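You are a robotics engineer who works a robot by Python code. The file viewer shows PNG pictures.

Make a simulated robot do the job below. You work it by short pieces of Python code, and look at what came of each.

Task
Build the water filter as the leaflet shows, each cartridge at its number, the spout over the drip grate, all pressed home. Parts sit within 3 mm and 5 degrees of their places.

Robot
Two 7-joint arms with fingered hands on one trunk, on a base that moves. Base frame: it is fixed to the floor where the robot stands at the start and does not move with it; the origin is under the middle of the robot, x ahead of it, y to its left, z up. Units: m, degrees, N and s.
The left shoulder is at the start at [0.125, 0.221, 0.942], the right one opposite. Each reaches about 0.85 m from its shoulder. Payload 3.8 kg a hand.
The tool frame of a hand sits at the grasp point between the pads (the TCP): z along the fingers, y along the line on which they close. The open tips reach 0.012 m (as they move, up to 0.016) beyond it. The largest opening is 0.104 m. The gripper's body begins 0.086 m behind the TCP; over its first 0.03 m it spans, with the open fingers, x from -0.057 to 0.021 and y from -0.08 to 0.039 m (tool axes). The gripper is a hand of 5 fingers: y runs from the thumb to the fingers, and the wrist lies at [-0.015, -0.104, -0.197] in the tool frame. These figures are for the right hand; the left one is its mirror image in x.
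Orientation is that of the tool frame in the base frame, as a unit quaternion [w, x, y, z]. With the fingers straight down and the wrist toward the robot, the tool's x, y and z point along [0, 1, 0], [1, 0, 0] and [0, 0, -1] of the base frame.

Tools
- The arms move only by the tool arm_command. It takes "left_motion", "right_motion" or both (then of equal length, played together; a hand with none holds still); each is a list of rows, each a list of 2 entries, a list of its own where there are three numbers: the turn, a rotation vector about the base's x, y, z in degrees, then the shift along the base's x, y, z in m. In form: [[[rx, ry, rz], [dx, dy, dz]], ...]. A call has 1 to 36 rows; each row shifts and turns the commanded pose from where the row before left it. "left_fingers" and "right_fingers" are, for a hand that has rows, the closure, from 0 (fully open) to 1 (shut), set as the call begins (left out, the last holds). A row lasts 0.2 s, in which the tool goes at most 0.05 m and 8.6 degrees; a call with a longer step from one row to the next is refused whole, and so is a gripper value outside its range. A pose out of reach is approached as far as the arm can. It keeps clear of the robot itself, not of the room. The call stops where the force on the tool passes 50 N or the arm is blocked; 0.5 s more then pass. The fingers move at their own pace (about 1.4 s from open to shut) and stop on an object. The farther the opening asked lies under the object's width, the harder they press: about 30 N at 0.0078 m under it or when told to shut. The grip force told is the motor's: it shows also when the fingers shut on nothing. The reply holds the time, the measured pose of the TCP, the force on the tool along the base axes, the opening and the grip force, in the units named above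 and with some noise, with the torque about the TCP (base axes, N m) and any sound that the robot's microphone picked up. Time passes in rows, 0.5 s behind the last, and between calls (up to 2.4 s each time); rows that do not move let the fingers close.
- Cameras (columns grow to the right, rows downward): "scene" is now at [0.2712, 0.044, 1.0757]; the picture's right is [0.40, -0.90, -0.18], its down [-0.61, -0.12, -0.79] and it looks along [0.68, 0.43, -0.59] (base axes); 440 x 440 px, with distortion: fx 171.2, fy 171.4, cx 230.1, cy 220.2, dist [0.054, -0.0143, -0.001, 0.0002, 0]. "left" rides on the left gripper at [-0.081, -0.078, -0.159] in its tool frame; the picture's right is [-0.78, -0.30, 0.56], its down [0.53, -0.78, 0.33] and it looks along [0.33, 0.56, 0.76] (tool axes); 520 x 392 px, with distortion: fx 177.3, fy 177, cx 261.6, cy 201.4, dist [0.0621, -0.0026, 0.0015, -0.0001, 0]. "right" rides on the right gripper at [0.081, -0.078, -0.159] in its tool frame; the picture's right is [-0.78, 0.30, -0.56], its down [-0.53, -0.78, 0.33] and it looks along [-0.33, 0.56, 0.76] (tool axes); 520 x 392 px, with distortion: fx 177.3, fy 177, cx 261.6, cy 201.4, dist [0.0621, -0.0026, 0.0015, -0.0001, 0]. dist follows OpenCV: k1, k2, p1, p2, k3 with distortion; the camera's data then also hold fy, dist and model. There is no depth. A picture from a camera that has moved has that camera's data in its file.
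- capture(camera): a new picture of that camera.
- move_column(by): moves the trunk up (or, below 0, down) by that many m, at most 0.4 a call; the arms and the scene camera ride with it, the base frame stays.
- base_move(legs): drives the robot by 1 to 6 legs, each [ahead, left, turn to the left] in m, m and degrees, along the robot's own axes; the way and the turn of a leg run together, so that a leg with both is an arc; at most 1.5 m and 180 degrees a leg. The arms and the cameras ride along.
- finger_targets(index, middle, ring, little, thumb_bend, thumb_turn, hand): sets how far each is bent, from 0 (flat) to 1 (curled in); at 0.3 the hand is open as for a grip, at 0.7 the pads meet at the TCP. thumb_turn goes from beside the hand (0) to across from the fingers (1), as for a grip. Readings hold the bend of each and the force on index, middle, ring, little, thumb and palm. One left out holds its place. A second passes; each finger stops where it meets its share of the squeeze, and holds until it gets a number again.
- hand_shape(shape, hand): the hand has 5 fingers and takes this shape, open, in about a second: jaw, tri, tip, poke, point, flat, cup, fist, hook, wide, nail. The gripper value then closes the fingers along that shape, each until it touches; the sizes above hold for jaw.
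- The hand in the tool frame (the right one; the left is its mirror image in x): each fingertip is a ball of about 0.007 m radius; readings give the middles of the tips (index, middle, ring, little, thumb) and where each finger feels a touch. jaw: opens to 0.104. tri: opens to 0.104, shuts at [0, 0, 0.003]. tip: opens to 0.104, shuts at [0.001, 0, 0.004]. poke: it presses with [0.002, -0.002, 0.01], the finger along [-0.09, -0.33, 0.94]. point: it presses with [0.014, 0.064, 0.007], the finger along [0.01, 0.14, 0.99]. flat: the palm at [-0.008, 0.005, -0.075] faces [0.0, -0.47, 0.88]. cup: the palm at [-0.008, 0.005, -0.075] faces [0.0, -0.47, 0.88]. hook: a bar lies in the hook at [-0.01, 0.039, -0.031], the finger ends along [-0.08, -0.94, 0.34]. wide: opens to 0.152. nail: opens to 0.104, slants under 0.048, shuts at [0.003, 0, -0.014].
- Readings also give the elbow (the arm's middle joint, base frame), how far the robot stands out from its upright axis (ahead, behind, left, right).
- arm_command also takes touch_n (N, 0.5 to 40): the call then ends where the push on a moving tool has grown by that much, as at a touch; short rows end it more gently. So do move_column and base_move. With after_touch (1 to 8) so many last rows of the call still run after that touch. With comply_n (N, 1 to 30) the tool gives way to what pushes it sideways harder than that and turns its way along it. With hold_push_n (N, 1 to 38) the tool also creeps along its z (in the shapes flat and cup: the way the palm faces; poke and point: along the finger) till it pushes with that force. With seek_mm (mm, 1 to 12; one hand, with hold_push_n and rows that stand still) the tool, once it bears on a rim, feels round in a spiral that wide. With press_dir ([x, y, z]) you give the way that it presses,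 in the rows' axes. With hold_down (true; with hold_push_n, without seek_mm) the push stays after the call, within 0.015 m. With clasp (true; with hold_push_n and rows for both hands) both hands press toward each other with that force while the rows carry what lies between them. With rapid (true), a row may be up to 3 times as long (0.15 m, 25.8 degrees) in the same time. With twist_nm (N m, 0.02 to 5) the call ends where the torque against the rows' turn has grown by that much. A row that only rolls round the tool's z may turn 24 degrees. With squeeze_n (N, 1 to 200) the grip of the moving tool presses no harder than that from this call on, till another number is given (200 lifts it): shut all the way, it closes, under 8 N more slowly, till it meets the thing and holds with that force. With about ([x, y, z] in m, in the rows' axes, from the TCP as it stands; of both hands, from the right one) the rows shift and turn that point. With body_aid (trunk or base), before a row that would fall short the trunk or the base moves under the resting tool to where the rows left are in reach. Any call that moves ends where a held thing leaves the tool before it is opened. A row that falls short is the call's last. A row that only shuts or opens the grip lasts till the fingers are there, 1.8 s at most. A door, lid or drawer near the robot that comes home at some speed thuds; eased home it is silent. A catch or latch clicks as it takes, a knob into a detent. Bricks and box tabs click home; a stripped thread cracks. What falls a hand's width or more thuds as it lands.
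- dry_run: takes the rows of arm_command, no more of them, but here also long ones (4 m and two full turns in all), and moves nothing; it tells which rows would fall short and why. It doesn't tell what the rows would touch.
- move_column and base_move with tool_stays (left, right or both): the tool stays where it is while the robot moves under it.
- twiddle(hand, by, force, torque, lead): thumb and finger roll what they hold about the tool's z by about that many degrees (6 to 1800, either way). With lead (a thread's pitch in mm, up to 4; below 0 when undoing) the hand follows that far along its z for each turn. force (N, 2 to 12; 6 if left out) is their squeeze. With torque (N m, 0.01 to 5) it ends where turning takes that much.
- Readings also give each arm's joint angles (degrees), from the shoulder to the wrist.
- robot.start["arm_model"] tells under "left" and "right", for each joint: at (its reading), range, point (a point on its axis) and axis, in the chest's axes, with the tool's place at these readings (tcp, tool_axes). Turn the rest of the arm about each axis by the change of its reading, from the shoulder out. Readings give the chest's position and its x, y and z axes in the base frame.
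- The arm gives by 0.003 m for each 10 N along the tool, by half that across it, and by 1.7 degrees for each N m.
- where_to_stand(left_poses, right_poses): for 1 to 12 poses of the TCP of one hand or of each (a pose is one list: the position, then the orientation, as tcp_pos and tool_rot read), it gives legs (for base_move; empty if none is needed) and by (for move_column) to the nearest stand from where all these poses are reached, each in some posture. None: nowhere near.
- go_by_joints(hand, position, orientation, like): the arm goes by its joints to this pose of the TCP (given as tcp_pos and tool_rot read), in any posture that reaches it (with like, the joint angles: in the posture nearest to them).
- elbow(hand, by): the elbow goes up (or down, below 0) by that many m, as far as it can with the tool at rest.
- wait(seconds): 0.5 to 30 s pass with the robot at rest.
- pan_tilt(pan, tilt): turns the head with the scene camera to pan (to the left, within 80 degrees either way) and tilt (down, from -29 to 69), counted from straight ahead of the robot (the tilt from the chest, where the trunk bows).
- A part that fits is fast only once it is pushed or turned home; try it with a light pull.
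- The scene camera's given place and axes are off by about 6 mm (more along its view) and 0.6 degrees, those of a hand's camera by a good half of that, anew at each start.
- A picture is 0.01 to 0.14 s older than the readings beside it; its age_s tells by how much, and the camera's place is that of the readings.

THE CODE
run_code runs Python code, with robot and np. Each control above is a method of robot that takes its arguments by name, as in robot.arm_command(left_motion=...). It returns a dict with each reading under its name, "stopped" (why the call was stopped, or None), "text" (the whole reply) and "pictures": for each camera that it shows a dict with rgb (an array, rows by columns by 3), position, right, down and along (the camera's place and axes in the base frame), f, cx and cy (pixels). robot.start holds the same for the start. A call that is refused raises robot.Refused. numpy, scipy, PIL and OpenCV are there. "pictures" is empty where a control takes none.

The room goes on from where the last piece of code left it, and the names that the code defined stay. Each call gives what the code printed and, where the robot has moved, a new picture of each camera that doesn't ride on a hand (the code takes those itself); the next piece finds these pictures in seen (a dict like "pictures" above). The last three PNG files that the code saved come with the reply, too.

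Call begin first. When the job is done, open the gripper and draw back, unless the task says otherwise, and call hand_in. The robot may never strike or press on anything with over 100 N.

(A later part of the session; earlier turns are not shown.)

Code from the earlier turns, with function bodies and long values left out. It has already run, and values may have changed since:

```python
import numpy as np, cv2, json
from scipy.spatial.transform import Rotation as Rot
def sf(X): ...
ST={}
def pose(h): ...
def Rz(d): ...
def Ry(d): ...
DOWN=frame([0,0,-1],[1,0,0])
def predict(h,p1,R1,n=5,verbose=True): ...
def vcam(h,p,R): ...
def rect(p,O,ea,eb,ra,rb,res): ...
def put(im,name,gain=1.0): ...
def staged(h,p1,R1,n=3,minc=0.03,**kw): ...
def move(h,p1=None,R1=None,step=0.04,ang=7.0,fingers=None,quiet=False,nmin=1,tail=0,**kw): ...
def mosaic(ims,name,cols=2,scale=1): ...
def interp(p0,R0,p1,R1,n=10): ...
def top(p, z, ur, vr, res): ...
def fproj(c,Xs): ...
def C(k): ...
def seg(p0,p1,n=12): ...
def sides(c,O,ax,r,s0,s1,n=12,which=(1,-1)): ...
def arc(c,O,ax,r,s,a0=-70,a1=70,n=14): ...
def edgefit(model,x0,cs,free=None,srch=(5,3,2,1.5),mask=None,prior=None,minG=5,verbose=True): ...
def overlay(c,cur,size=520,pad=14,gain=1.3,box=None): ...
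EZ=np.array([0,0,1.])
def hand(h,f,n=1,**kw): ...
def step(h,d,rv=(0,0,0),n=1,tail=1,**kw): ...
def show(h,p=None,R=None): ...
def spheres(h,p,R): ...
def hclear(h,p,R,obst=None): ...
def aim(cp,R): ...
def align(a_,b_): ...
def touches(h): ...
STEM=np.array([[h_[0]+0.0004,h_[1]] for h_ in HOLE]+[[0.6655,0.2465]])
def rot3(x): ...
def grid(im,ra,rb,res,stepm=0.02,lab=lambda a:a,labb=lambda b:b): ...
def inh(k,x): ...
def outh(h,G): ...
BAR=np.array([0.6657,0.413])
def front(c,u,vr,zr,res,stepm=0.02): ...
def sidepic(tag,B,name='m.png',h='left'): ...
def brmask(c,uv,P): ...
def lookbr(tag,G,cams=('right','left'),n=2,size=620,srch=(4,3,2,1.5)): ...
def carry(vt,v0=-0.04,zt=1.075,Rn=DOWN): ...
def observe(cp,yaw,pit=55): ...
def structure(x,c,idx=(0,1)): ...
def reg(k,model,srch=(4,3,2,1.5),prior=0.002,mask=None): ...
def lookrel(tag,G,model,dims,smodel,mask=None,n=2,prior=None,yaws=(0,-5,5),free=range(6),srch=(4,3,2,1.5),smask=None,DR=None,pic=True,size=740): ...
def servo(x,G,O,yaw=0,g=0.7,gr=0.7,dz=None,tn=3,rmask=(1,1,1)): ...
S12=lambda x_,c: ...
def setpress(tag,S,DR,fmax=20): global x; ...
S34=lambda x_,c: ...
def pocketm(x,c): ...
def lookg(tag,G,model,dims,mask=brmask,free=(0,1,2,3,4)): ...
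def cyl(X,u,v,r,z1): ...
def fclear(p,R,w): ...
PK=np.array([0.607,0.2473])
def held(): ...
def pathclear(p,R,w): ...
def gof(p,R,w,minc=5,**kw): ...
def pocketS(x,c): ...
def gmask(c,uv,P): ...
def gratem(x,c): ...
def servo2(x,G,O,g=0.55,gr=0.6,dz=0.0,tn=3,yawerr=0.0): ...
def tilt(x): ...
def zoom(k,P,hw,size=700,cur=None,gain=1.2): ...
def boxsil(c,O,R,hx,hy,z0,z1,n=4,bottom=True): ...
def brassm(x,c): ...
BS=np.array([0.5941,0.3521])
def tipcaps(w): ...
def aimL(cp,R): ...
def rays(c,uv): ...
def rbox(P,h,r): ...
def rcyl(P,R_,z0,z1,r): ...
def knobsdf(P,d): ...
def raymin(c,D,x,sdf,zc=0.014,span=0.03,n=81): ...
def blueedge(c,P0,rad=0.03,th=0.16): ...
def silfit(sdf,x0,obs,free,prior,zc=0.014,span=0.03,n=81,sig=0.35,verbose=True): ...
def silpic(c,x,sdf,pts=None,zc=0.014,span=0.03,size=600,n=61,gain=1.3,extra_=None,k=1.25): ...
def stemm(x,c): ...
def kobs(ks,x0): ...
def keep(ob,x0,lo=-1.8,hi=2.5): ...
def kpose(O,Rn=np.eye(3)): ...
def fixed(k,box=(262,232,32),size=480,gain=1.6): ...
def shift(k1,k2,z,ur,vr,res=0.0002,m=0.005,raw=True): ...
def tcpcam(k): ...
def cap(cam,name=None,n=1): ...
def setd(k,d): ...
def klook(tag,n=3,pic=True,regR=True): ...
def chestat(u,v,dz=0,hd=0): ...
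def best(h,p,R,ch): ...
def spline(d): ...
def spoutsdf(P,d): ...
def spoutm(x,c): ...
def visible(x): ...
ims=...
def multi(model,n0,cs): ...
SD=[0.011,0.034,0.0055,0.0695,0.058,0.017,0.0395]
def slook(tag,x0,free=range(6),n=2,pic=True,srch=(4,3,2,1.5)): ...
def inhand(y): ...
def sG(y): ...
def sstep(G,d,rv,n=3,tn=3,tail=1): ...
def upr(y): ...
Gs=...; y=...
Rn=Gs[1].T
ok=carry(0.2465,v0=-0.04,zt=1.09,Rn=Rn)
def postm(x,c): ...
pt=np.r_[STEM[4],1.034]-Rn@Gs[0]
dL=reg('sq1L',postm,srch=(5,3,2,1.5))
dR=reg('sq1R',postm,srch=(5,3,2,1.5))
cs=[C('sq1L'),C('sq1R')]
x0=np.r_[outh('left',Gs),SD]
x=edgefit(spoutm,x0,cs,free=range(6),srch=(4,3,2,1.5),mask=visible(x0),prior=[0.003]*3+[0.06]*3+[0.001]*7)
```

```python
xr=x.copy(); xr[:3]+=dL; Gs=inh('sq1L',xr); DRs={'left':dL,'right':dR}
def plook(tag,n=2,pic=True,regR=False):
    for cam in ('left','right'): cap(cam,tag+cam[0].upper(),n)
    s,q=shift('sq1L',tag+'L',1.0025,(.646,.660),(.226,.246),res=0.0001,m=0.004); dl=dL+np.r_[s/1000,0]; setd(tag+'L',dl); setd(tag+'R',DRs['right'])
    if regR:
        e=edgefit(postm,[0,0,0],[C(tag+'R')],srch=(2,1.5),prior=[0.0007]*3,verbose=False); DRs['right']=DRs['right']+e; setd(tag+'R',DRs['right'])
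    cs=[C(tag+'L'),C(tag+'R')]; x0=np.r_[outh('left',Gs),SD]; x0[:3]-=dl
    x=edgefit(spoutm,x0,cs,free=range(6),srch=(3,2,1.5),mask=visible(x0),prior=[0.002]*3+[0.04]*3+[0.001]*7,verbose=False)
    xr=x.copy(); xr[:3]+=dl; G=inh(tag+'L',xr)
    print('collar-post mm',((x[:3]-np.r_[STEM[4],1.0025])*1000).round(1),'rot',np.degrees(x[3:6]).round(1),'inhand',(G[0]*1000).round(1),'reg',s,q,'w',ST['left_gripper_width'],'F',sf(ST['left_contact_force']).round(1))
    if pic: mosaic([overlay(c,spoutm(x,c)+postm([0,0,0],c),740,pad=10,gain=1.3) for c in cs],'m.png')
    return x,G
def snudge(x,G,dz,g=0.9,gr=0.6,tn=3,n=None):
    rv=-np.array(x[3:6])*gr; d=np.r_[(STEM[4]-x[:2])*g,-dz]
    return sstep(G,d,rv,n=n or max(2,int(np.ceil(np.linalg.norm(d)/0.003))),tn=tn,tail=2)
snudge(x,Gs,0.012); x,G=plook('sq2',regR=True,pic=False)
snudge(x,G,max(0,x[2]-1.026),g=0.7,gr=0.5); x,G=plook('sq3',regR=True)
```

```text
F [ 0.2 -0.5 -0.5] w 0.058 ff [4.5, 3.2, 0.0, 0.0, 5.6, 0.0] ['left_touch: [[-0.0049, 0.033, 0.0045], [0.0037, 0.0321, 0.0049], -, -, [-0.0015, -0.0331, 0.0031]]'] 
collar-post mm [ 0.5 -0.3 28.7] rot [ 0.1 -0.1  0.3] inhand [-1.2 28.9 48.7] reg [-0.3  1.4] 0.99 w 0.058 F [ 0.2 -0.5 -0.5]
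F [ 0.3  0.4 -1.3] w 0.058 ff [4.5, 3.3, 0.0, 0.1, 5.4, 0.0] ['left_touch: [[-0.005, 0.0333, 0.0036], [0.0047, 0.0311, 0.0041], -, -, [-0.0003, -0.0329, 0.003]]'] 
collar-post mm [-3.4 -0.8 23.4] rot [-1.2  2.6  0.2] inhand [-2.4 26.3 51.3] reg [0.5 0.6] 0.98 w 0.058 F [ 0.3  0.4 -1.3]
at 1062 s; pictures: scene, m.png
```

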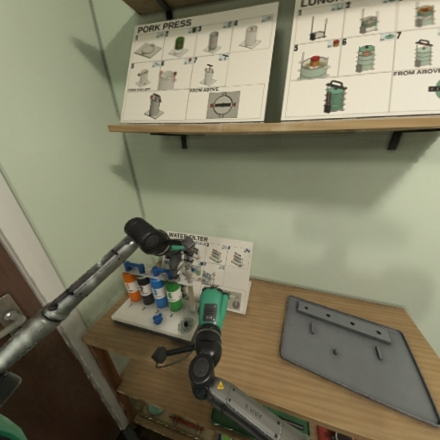

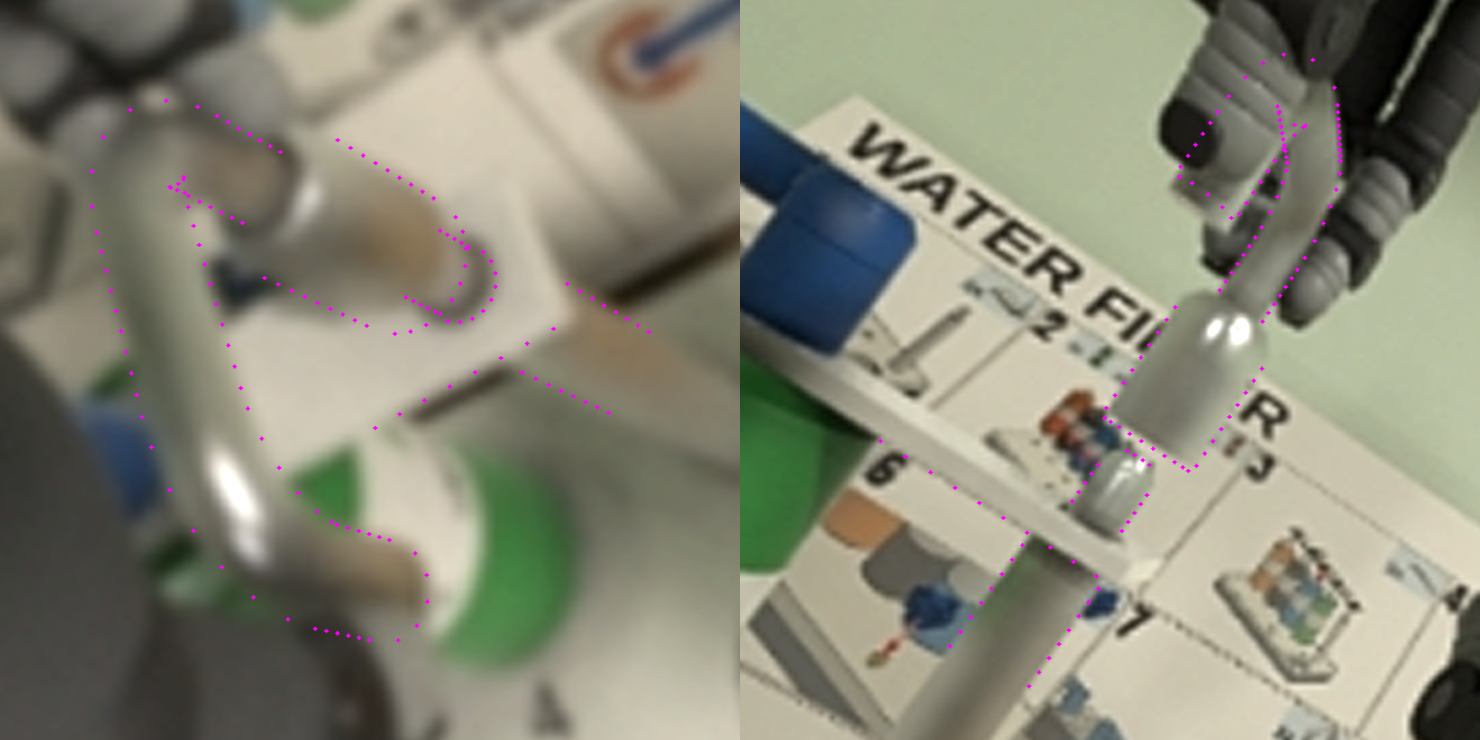

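```python
def plook(tag,n=2,pic=True,regR=False,fit=True,new=True):
    if new:
        for cam in ('left','right'): cap(cam,tag+cam[0].upper(),n)
    s,q=shift('sq1L',tag+'L',1.0025,(.646,.660),(.226,.246),res=0.0001,m=0.004); dl=dL+np.r_[s/1000,0]; setd(tag+'L',dl); setd(tag+'R',DRs['right'])
    cs=[C(tag+'L'),C(tag+'R')]; x0=np.r_[outh('left',Gs),SD]; x0[:3]-=dl; x=x0
    if fit:
        vis=visible(x0); mk=lambda c,uv,P: vis(c,uv,P)&((P[:,2]>x0[2]+0.008) if c['cam']=='left' else np.ones(len(P),bool))
        x=edgefit(spoutm,x0,cs,free=range(6),srch=(1.5,1.2),mask=mk,prior=[0.0008]*3+[0.015]*3+[0.001]*7,verbose=False)
    xr=x.copy(); xr[:3]+=dl; G=inh(tag+'L',xr)
    print('pred',((x0[:3]-np.r_[STEM[4],1.0025])*1000).round(1),np.degrees(x0[3:6]).round(1),'fit',((x[:3]-np.r_[STEM[4],1.0025])*1000).round(1),np.degrees(x[3:6]).round(1),'inhand',(G[0]*1000).round(1),'reg',s,q,'w',ST['left_gripper_width'],'F',sf(ST['left_contact_force']).round(1))
    if pic: mosaic([overlay(c,spoutm(x,c)+postm([0,0,0],c),740,pad=10,gain=1.3) for c in cs],'m.png')
    return x,G
x,G=plook('sq3',n=3)
c=C('sq3R'); put(front(c,.6655,(.215,.28),(.99,1.09),0.0001,0.005),'a.png',1.1)
```

```text
pred [-0.5  0.9 24.3] [0.2 0.1 0.3] fit [-1.3  0.2 24.4] [-0.4  0.3  0.4] inhand [-1.5 28.4 50.3] reg [0.5 0.6] 0.98 w 0.058 F [ 0.3  0.4 -1.3]
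at 1062 s; pictures: m.png, a.png
```

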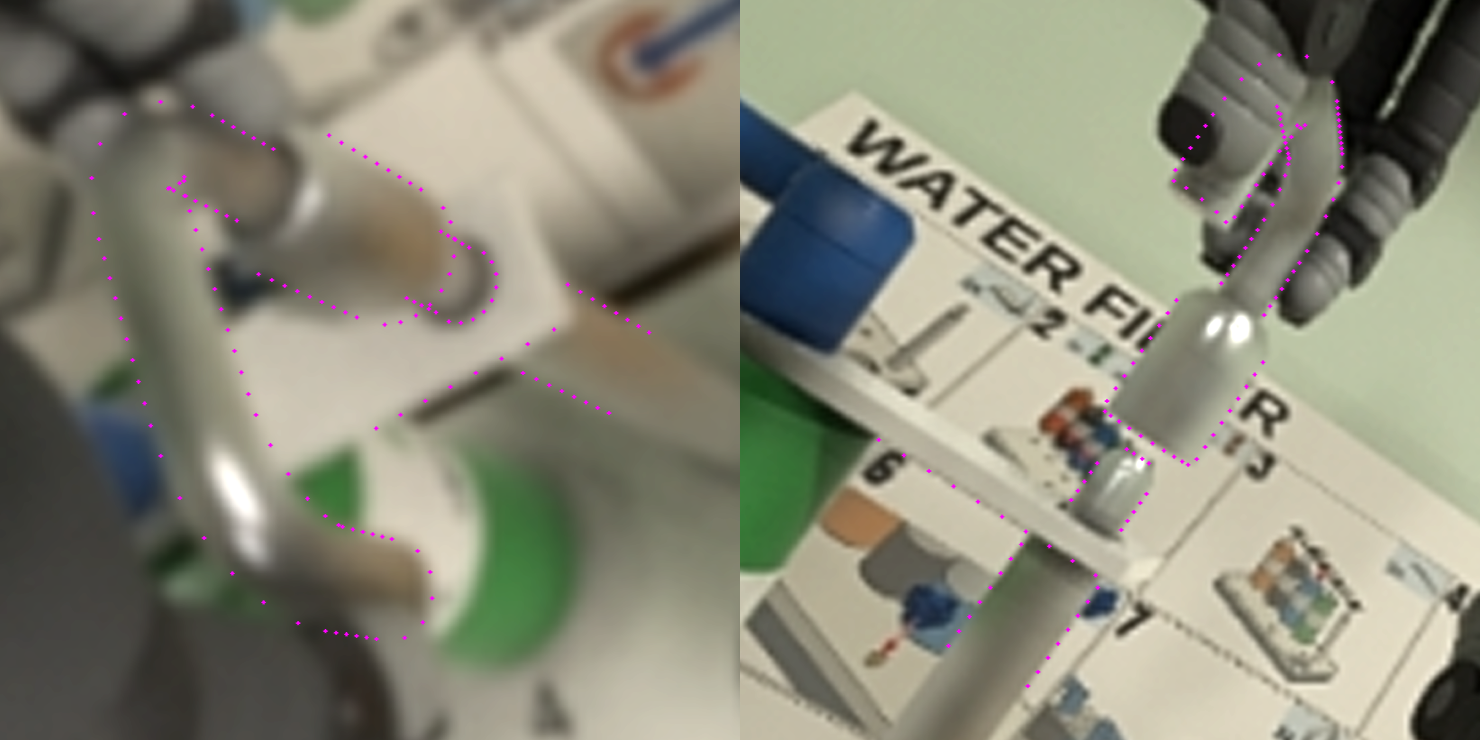

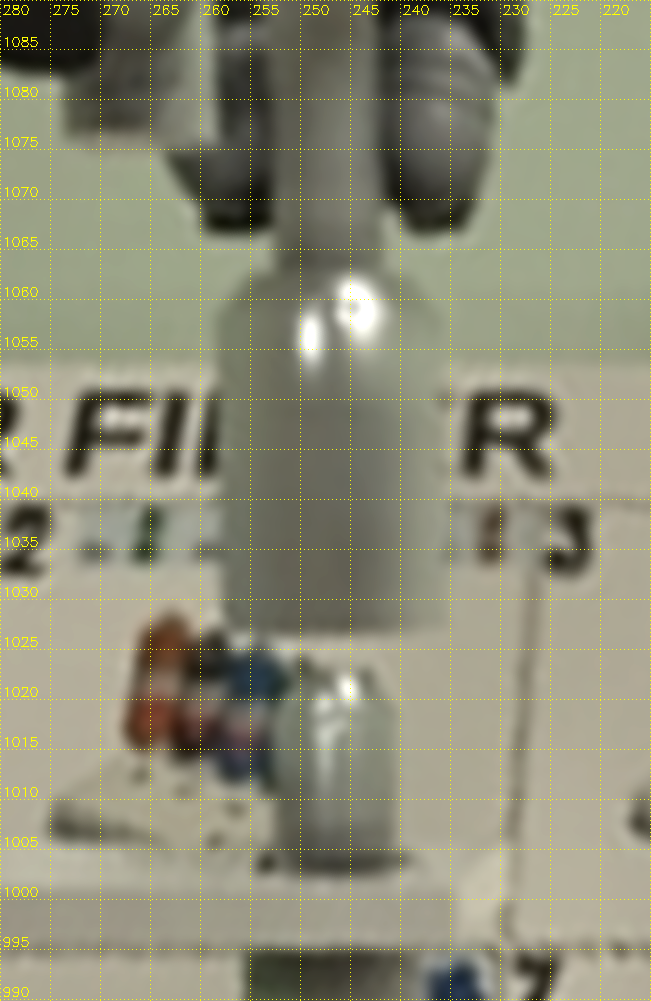

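```python
r=sstep(Gs,[0.0008,0,-0.007],[0,0,0],n=4,tn=2.5,tail=2); x,G=plook('sq4',pic=False)
for i in range(2):
    F=sf(ST['left_contact_force'])
    if r['stopped'] or F[2]>1.5 or not held(): break
    e=(STEM[4]-x[:2])*0.4; r=sstep(Gs,[e[0],e[1],-0.006],[0,0,0],n=4,tn=2.5,tail=2); x,G=plook('sq4',pic=False)
x,G=plook('sq4',n=3)
c=C('sq4R'); put(front(c,.6655,(.215,.28),(.99,1.09),0.0001,0.005),'a.png',1.1)
```

```text
F [ 1.4  0.4 -0.8] w 0.058 ff [4.5, 3.3, 0.0, 0.1, 5.4, 0.1] ['left_touch: [[-0.0053, 0.0322, 0.0042], [0.0046, 0.0318, 0.004], -, -, [-0.0009, -0.0335, 0.0031]]'] 
pred [ 1.7  1.8 15.3] [0.2 0.1 0.3] fit [-0.3  0.1 16.4] [-0.6  1.3  0.1] inhand [-2.4 27.2 49.3] reg [-2. -1.] 0.97 w 0.058 F [ 1.4  0.4 -0.8]
F [-0.  -0.1 -0.5] w 0.058 ff [4.6, 3.2, 0.0, 0.1, 5.5, 0.1] ['left_touch: [[-0.0056, 0.0329, 0.0041], [0.0041, 0.0327, 0.0044], -, -, [-0.0008, -0.0329, 0.0027]]'] 
pred [ 1.1  2.  10.1] [0.2 0.1 0.3] fit [-0.7  0.3 10.2] [-1.1  2.4  0.4] inhand [-2.4 27.4 50.3] reg [ 0.3 -0.7] 0.95 w 0.058 F [-0.  -0.1 -0.5]
F [ 0.1  0.6 -0.8] w 0.058 ff [4.4, 3.3, 0.0, 0.0, 5.7, 0.0] ['left_touch: [[-0.0052, 0.032, 0.0034], [0.0041, 0.032, 0.0045], -, -, [-0.0005, -0.0322, 0.0034]]'] 
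pred [3.2 1.7 1.7] [0.2 0.1 0.3] fit [-2.7 -0.5  1.1] [-0.1  5.   0.4] inhand [-2.8 23.4 51. ] reg [-1.5 -1.9] 0.9 w 0.058 F [ 0.1  0.6 -0.8]
pred [3.2 1.7 1.7] [0.2 0.1 0.3] fit [-2.5 -0.4  1.2] [-0.1  4.9  0.3] inhand [-2.8 23.6 51. ] reg [-1.5 -1.9] 0.9 w 0.058 F [ 0.1  0.6 -0.8]
at 1066 s; pictures: scene, m.png, a.png
```

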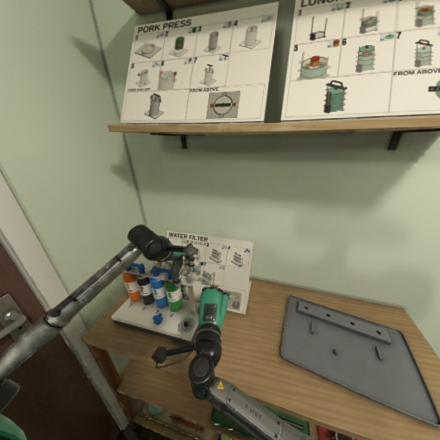

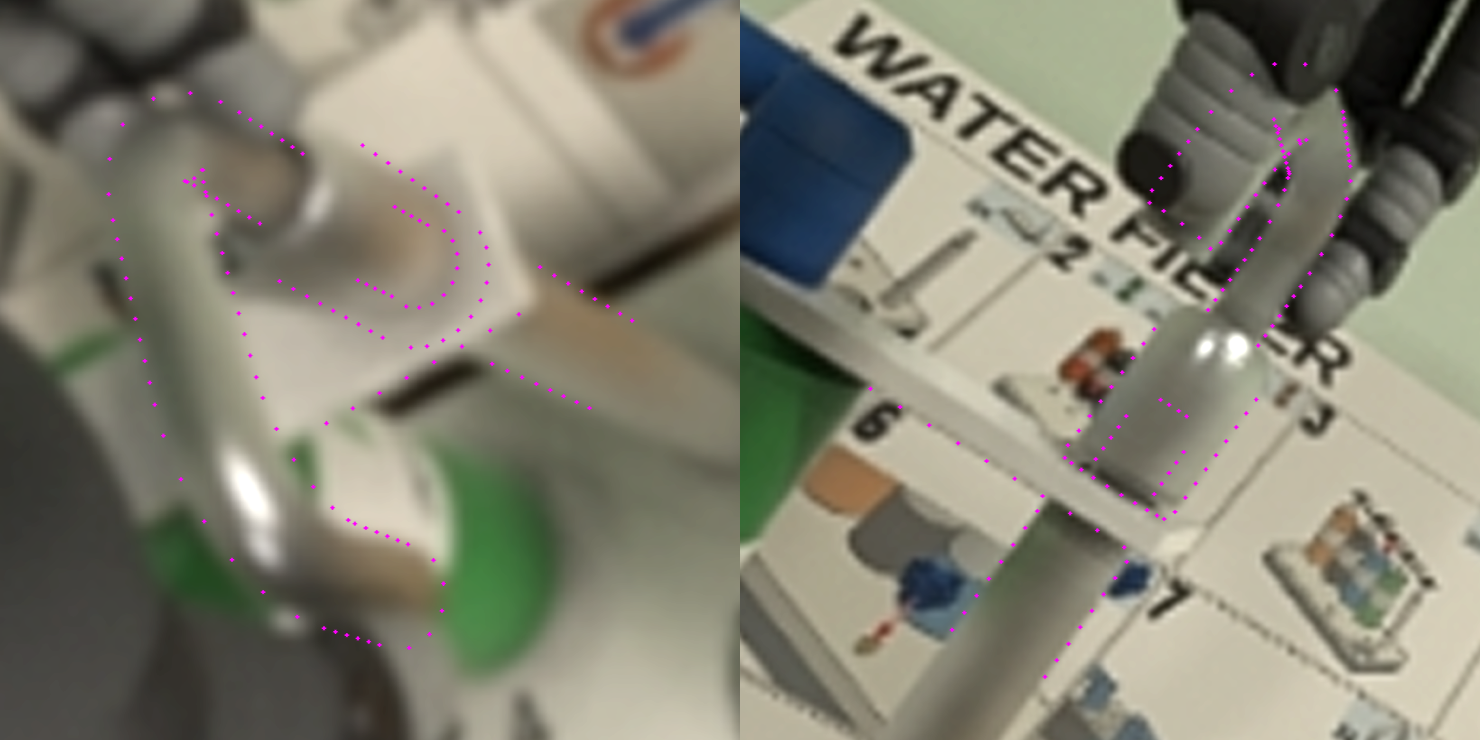

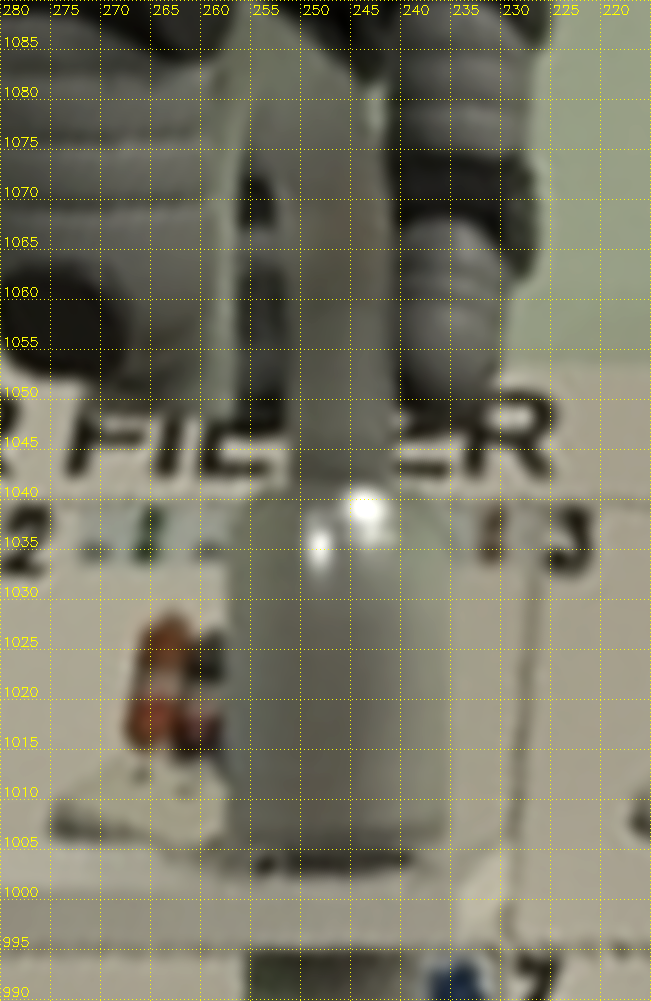

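```python
r=sstep(Gs,[-0.0006,0,-0.0035],[0,0,0],n=4,tn=5,tail=2); show('left')
def fpic(tag):
    cap('right',tag,3); setd(tag,DRs['right']); return front(C(tag),.6655,(.215,.285),(.99,1.09),0.0001,0.005)
ims=[fpic('sq5R')]
if 'snap' not in r['text']:
    r=sstep(Gs,[0,0,-0.003],[0,0,0],n=4,tn=6,tail=2); show('left'); ims.append(fpic('sq6R'))
mosaic(ims,'m.png')
```

```text
F [-0.7 -0.6  0.2] w 0.058 ff [4.6, 3.5, 0.0, 0.1, 5.7, 0.0] ['left_touch: [[-0.0046, 0.0324, 0.0044], [0.0045, 0.0319, 0.0042], -, -, [-0.0013, -0.0332, 0.0031]]'] 
left at [0.6343 0.2465 1.0526]   F [-0.7 -0.6  0.2] M [-0.01 -0.02  0.  ] w 0.058 g 6.7 q [20, 47, -11, 115, 39, -83, 26] clr 0.13 
Traceback (most recent call last):
  File "code164", line 4, in <module>
    ims=[fpic('sq5R')]
         ~~~~^^^^^^^^
  File "code164", line 3, in fpic
    cap('right',tag,3); setd(tag,DRs['right']); return front(C(tag),.6655,(.215,.285),(.99,1.09),0.0001,0.005)
                                                       ~~~~~^^^^^^^^^^^^^^^^^^^^^^^^^^^^^^^^^^^^^^^^^^^^^^^^^^
  File "code83", line 10, in front
    return grid(im,ra,rb,res,stepm,lab=lambda a:-a,labb=lambda b:-b) if stepm else im
           ~~~~^^^^^^^^^^^^^^^^^^^^^^^^^^^^^^^^^^^^^^^^^^^^^^^^^^^^^
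  File "code66", line 5, in grid
    x_=int((a_-ra[0])/res); im[::4,x_]=(255,255,0); cv2.putText(im,'%.0f'%(lab(a_)*1000),(x_+2,14),0,0.45,(255,255,0),1)
                            ~~^^^^^^^^
IndexError: index 700 is out of bounds for axis 1 with size 700
at 1068 s; pictures: scene
```

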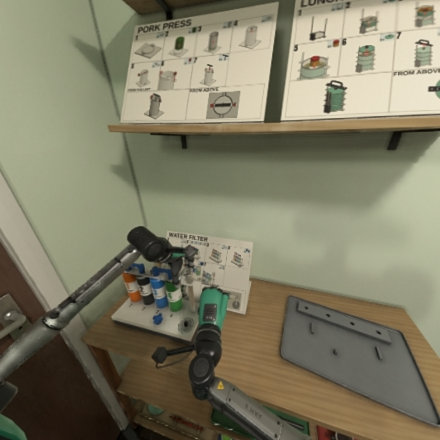

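```python
def fpic(tag):
    cap('right',tag,3); setd(tag,DRs['right']); return front(C(tag),.6655,(.2155,.2845),(.9905,1.0895),0.0001,0.005)
ims=[fpic('sq5R')]
r=sstep(Gs,[0,0,-0.003],[0,0,0],n=4,tn=6,tail=2); show('left'); ims.append(fpic('sq6R'))
mosaic(ims,'m.png')
```

```text
>> heard: snap
F [-0.3  1.5  3.9] w 0.0578 ff [4.2, 4.3, 0.0, 0.0, 5.9, 0.0] ['left_touch: [[-0.0047, 0.0329, 0.004], [0.0048, 0.0321, 0.0034], -, -, [-0.0002, -0.0331, 0.0032]]'] 
left at [0.6346 0.2462 1.0522]   F [-0.3  1.5  3.9] M [-0.   -0.05  0.01] w 0.0578 g 7.5 q [20, 47, -11, 115, 39, -83, 26] clr 0.13
at 1069 s; pictures: scene, m.png
```

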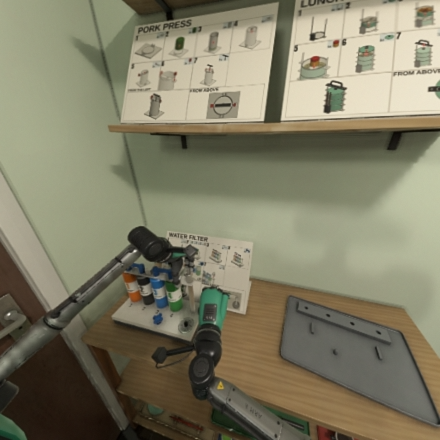

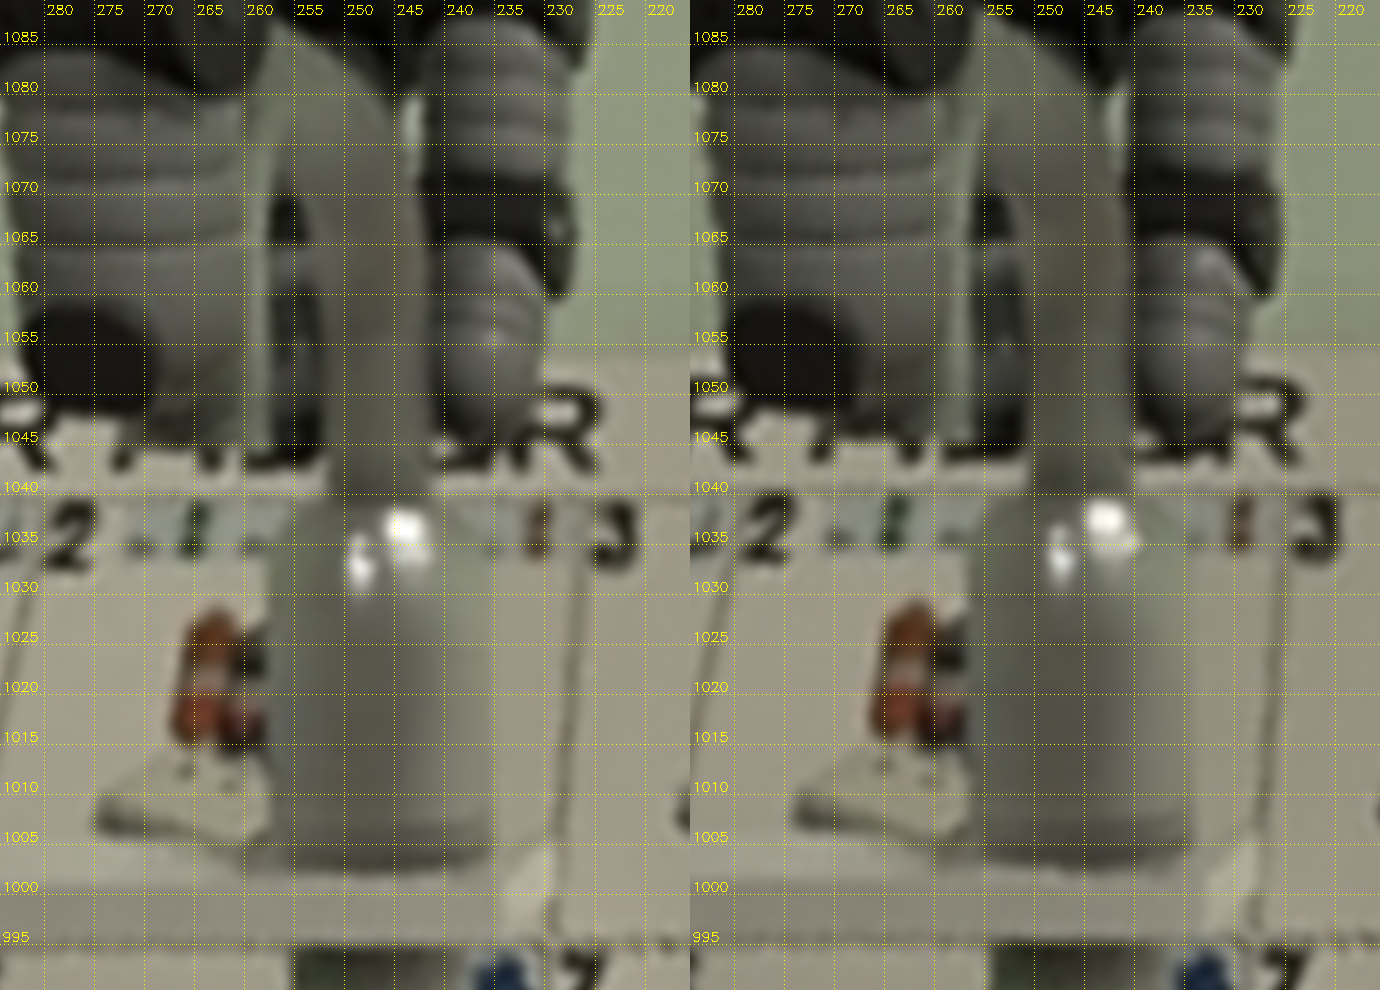

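```python
step('left',[0,0,0.0012],n=2,tail=1); show('left')
hand('left',0.15,n=4)
r=step('left',[0,0,0.05],n=8,tail=1,touch_n=3); show('left')
p,Rr=pose('left'); move('left',[0.63,0.29,1.11],DOWN,step=0.02,tail=1)
for cam in ('left','right'): cap(cam,'sr1'+cam[0].upper(),3)
def fixm(x,c):
    d=np.array(x[:3]); O=np.r_[STEM[4],0]+d
    if c['cam']=='right': return sides(c,O,EZ,0.009,0.90,0.992,16)+[seg(d+[BAR[0]-0.015,0.236,0.9972],d+[BAR[0]-0.015,0.285,0.9972],10)]
    return [seg(d+[BAR[0]-0.015,0.235,1.0025],d+[BAR[0]-0.015,0.30,1.0025],10),seg(d+[BAR[0]+0.015,0.268,1.0025],d+[BAR[0]+0.015,0.30,1.0025],6),seg(d+[BAR[0]-0.012,0.2315,1.0025],d+[BAR[0]+0.012,0.2315,1.0025],8)]
print(reg('sr1L',fixm)*1000,reg('sr1R',fixm)*1000)
cs=[C('sr1L'),C('sr1R')]; x0=np.r_[STEM[4],1.0025,0,0,0,SD]
x=edgefit(spoutm,x0,cs,free=range(6),srch=(3,2,1.5),mask=visible(x0),prior=[0.002]*3+[0.06]*3+[0.001]*7); print(((x[:3]-x0[:3])*1000).round(1),np.degrees(x[3:6]).round(1))
mosaic([overlay(c,spoutm(x,c)+fixm([0,0,0],c),740,pad=10,gain=1.3) for c in cs],'m.png'); put(np.asarray(cs[0]['rgb']),'a.png')
```

```text
left at [0.6346 0.2462 1.0522]   F [-0.7  1.   5.1] M [-0.02 -0.04  0.02] w 0.0578 g 7.1 q [20, 47, -11, 115, 39, -83, 26] clr 0.13 
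left closure 0.15 w 0.0893 g 0.1 ff [0.0, 0.1, 0.0, 0.0, 0.1, 0.0] F [-0.3 -0.1  0.5] stop None
   tips [[-8.6, 50.9, 3.6], [9.3, 51.6, 4.1], [24.9, -7.2, -55.5], [36.1, -7.9, -62.7], [0.1, -52.4, 2.8]] bend [0.35, 0.36, 0.95, 0.96, 0.36, 0.98]
left at [0.633  0.2485 1.1019]   F [0.3 0.5 0. ] M [-0.   -0.01 -0.02] w 0.0893 g 0.0 q [26, 48, -10, 116, 43, -90, 26] clr 0.127 
left at [0.6309 0.2873 1.109 ] err [ 0.9 -2.7 -1. ] 0.5 F [ 1.  -0.8  0. ] w 0.0893 g 0.1 q [24, 51, -5, 113, 48, -88, 21] 
[-2.9296 -1.1432 -0.1235] [ 0.8948 -0.3512 -0.84  ]
fit n 149 med px 0.26 inl 0.79 sd mm [0.24 0.15 0.2  3.23 6.25 2.63]
[0.4 0.4 0.8] [-0.2  2.4  0.3]
at 1076 s; pictures: scene, m.png, a.png
```

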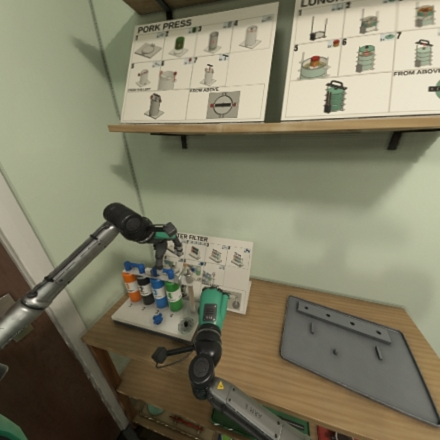

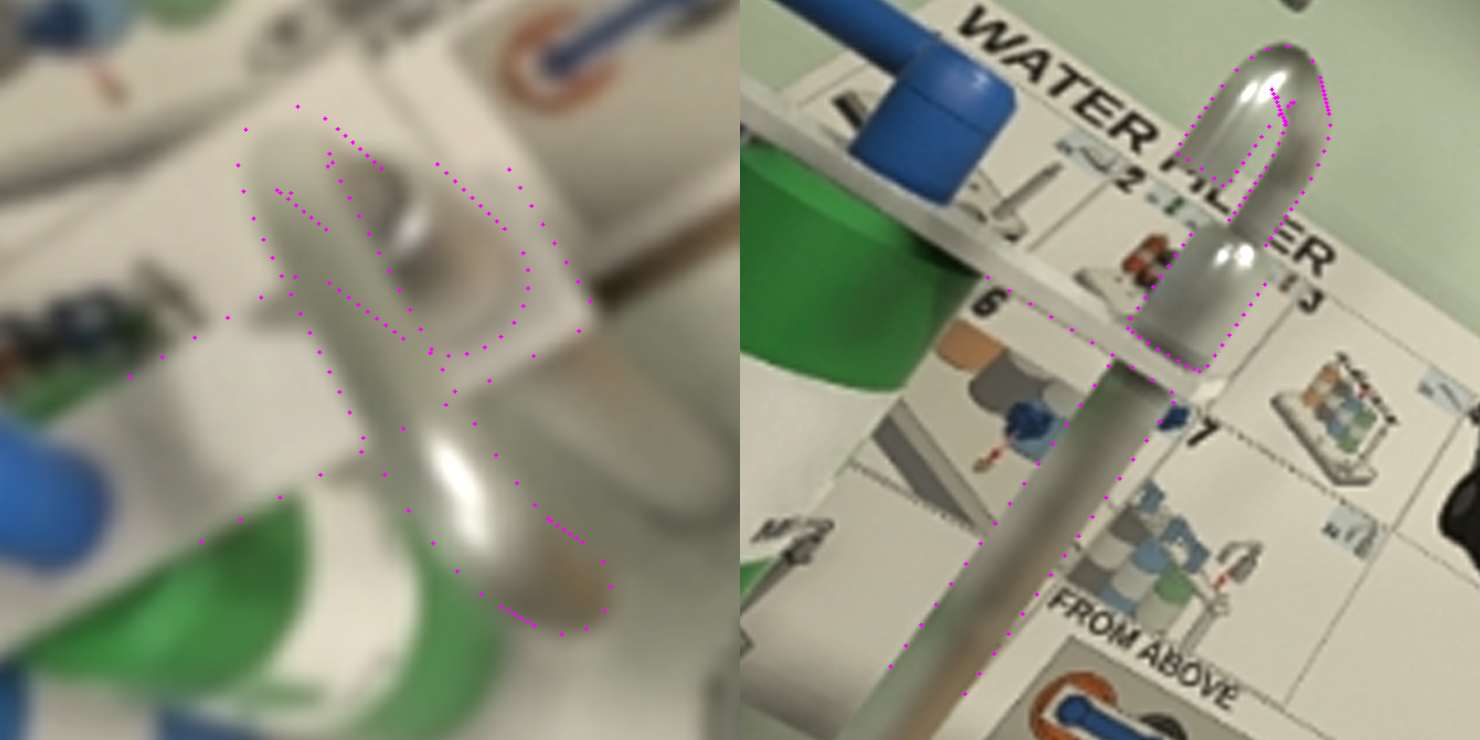

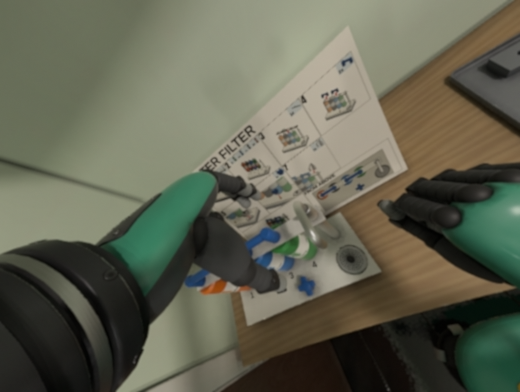

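```python
Rr=Rz(42)@Ry(-55)@DOWN; p=aim([.52,.07,1.05],Rr)
pr,Rq=pose('right'); move('right',pr+[0,-0.04,0.01],Rq,quiet=True)
staged('right',p,Rr,2,step=0.02,touch_n=5,tail=1)
cap('right','sr2R',4); print(reg('sr2R',fixm)*1000)
cs=[C('sr1L'),C('sr1R'),C('sr2R')]
x=edgefit(spoutm,x0,cs,free=range(6),srch=(3,2,1.5),mask=visible(x0),prior=[0.002]*3+[0.06]*3+[0.001]*7); print(((x[:3]-x0[:3])*1000).round(1),np.degrees(x[3:6]).round(1))
x2=edgefit(spoutm,x0,cs[1:],free=range(6),srch=(3,2,1.5),mask=visible(x0),prior=[0.002]*3+[0.06]*3+[0.001]*7); print(((x2[:3]-x0[:3])*1000).round(1),np.degrees(x2[3:6]).round(1))
c=cs[2]; ra=(0.5905,0.6995); rb=(-1.0895,-0.9605)
mosaic([overlay(c,spoutm(x2,c)+fixm([0,0,0],c),860,pad=10,gain=1.3),grid(rect(c,np.array([0,.2465,0]),np.array([1,0,0]),np.array([0,0,-1]),ra,rb,0.00015),ra,rb,0.00015,0.01)],'m.png')
```

```text
right at [0.7052 0.1257 1.0221] err [ 0.9 -1.2 -0.6] 0.3 F [-0.1  0.   1. ] w 0.0963 g 0.1 q [45, 13, -73, 78, -66, -20, 112] 
{'wall': 0.522, 'handle': 0.483, 'back': 0.267, 'wshelf': 0.289, 'table': 0.2}
[ 1.3651 -0.9044 -2.2861]
fit n 253 med px 0.37 inl 0.71 sd mm [0.18 0.13 0.14 2.83 3.97 2.36]
[ 0.2 -0.   1.4] [-0.5 -0.1  0.8]
fit n 181 med px 0.23 inl 0.78 sd mm [0.18 0.16 0.1  3.82 3.44 2.42]
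[-0.4 -0.2  1.1] [0.1 0.2 0.5]
at 1081 s; pictures: scene, m.png
```

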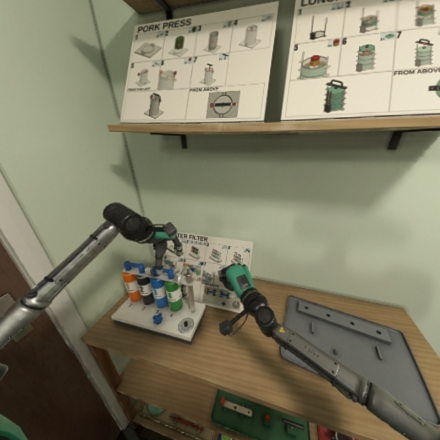

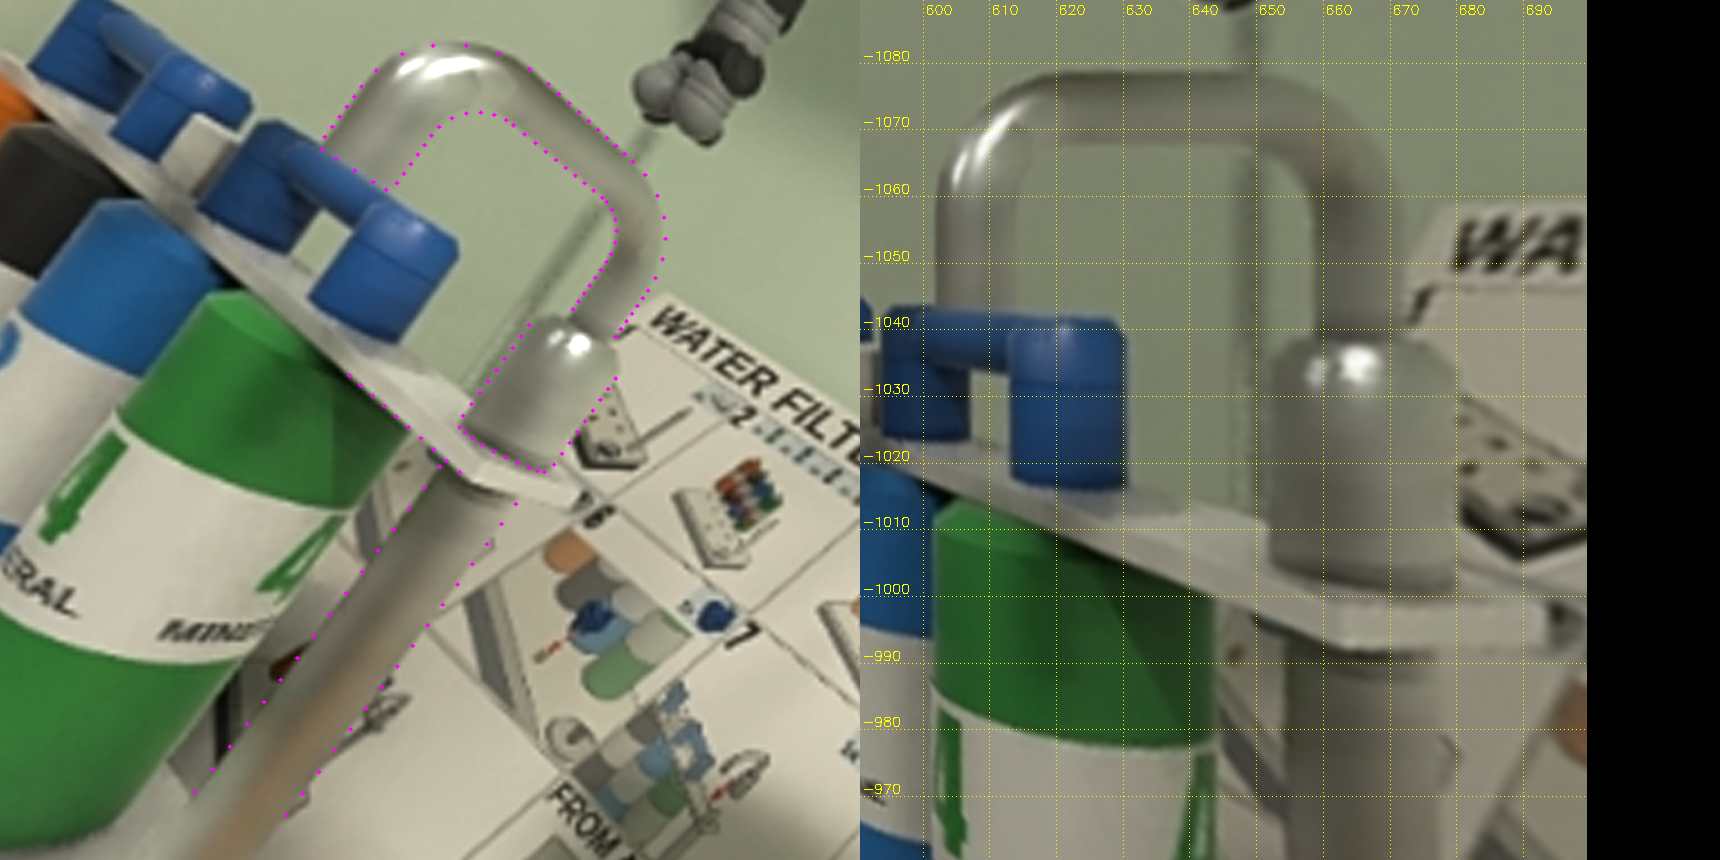

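```python
pr,Rq=pose('right'); move('right',pr+[-0.06,-0.07,0.0],Rq,quiet=True)
p,Rr=pose('left'); move('left',[0.63,0.33,1.125],DOWN,step=0.025,quiet=True); cap('left','finTop',4)
staged('left',[0.52,0.33,1.125],DOWN,2,step=0.03)
Rr=Rz(22)@Ry(-55)@DOWN; p=aim([.36,.24,.96],Rr); print(p,min(hclear('right',a_,b_) for a_,b_ in interp(*pose('right'),p+[0,-0.1,0],Rr)),hclear('right',p,Rr)); predict('right',p,Rr)
PL,rl=spheres('left',*pose('left')); PR,rr_=spheres('right',p,Rr); print((np.linalg.norm(PL[:,None]-PR[None],axis=2)-rl[:,None]-rr_[None]).min())
put(top(C('finTop'),1.0,(.54,.74),(.17,.56),0.0003),'a.png',1.15)
```

```text
left at [0.5203 0.3316 1.1229] err [ 0.3  1.6 -2.1] 0.5 F [-0.5 -0.4  1. ] w 0.0893 g 0.1 q [-7, 50, 31, 132, 56, -94, 14] 
{'wall': 0.156, 'handle': 0.129, 'back': 0.395, 'wshelf': 0.197, 'table': 0.389}
[0.5526 0.2304 0.9327] 0.10340771512048214 0.0681744321247319
pred right [ 25. -13. -84.  61. -77. -58. 105.] err 0.0 {'wall': 0.36, 'handle': 0.301, 'back': 0.349, 'wshelf': 0.332, 'table': 0.137}
0.1573863856170689
at 1085 s; pictures: scene, a.png
```

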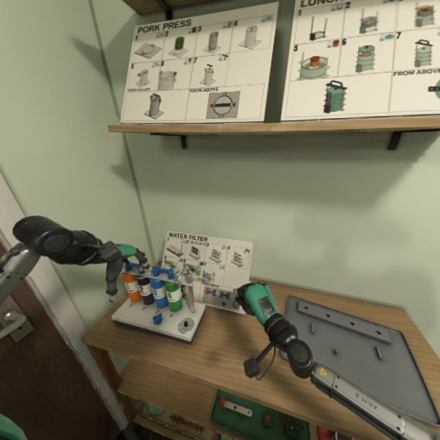

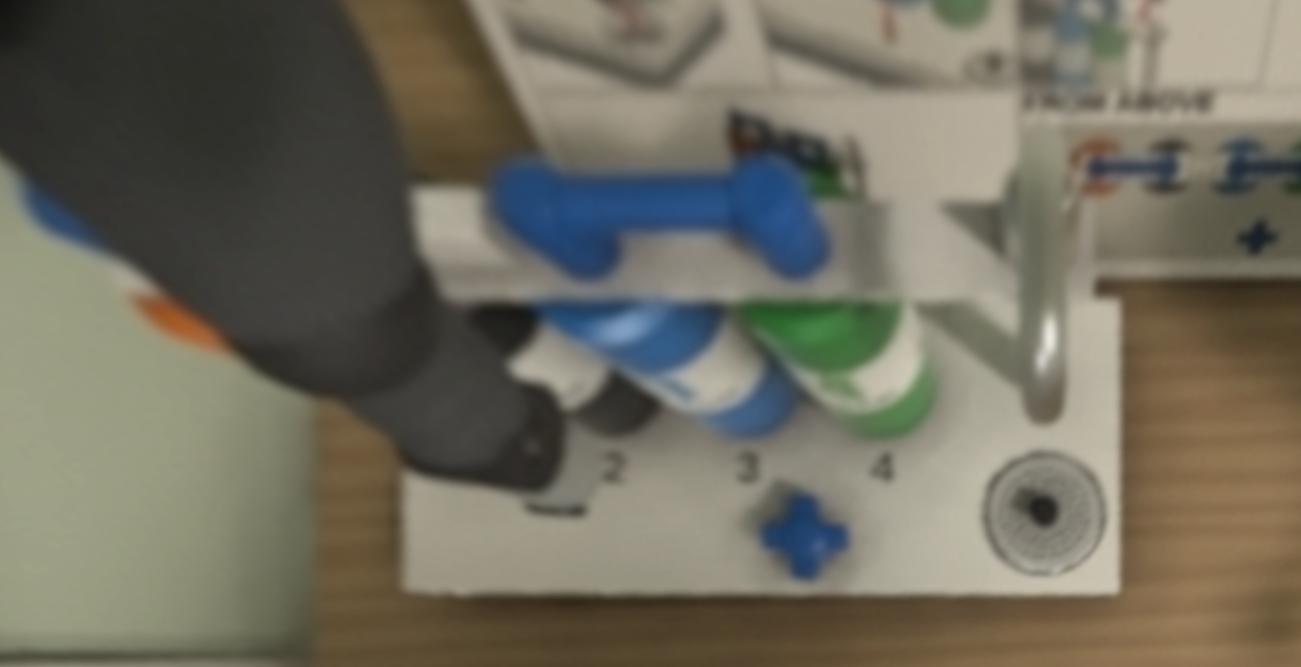

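```python
staged('right',p+[0,-0.10,0],Rr,2,step=0.03,touch_n=6); move('right',p,Rr,step=0.025,touch_n=5,tail=1)
cap('right','finR',4); c=C('finR')
put(front(c,.65,(.1905,.5795),(.7905,1.0995),0.00035,0),'a.png',1.15)
mosaic([zoom('finR',np.r_[PK,0.85],32),zoom('finR',np.r_[BS,0.855],40)],'m.png')
```

```text
right at [0.5538 0.1297 0.9318] err [ 1.2 -0.8 -0.9] 0.3 F [ 0.6  1.  -0.1] w 0.0963 g 0.0 q [23, 8, -81, 85, -75, -56, 101] 
{'wall': 0.461, 'handle': 0.403, 'back': 0.435, 'wshelf': 0.428, 'table': 0.137}
right at [0.5544 0.2338 0.9354] err [1.8 3.4 2.7] 0.3 F [-0.1 -0.   0.2] w 0.0963 g 0.2 q [38, -14, -99, 61, -60, -68, 109]
at 1097 s; pictures: scene, a.png, m.png
```

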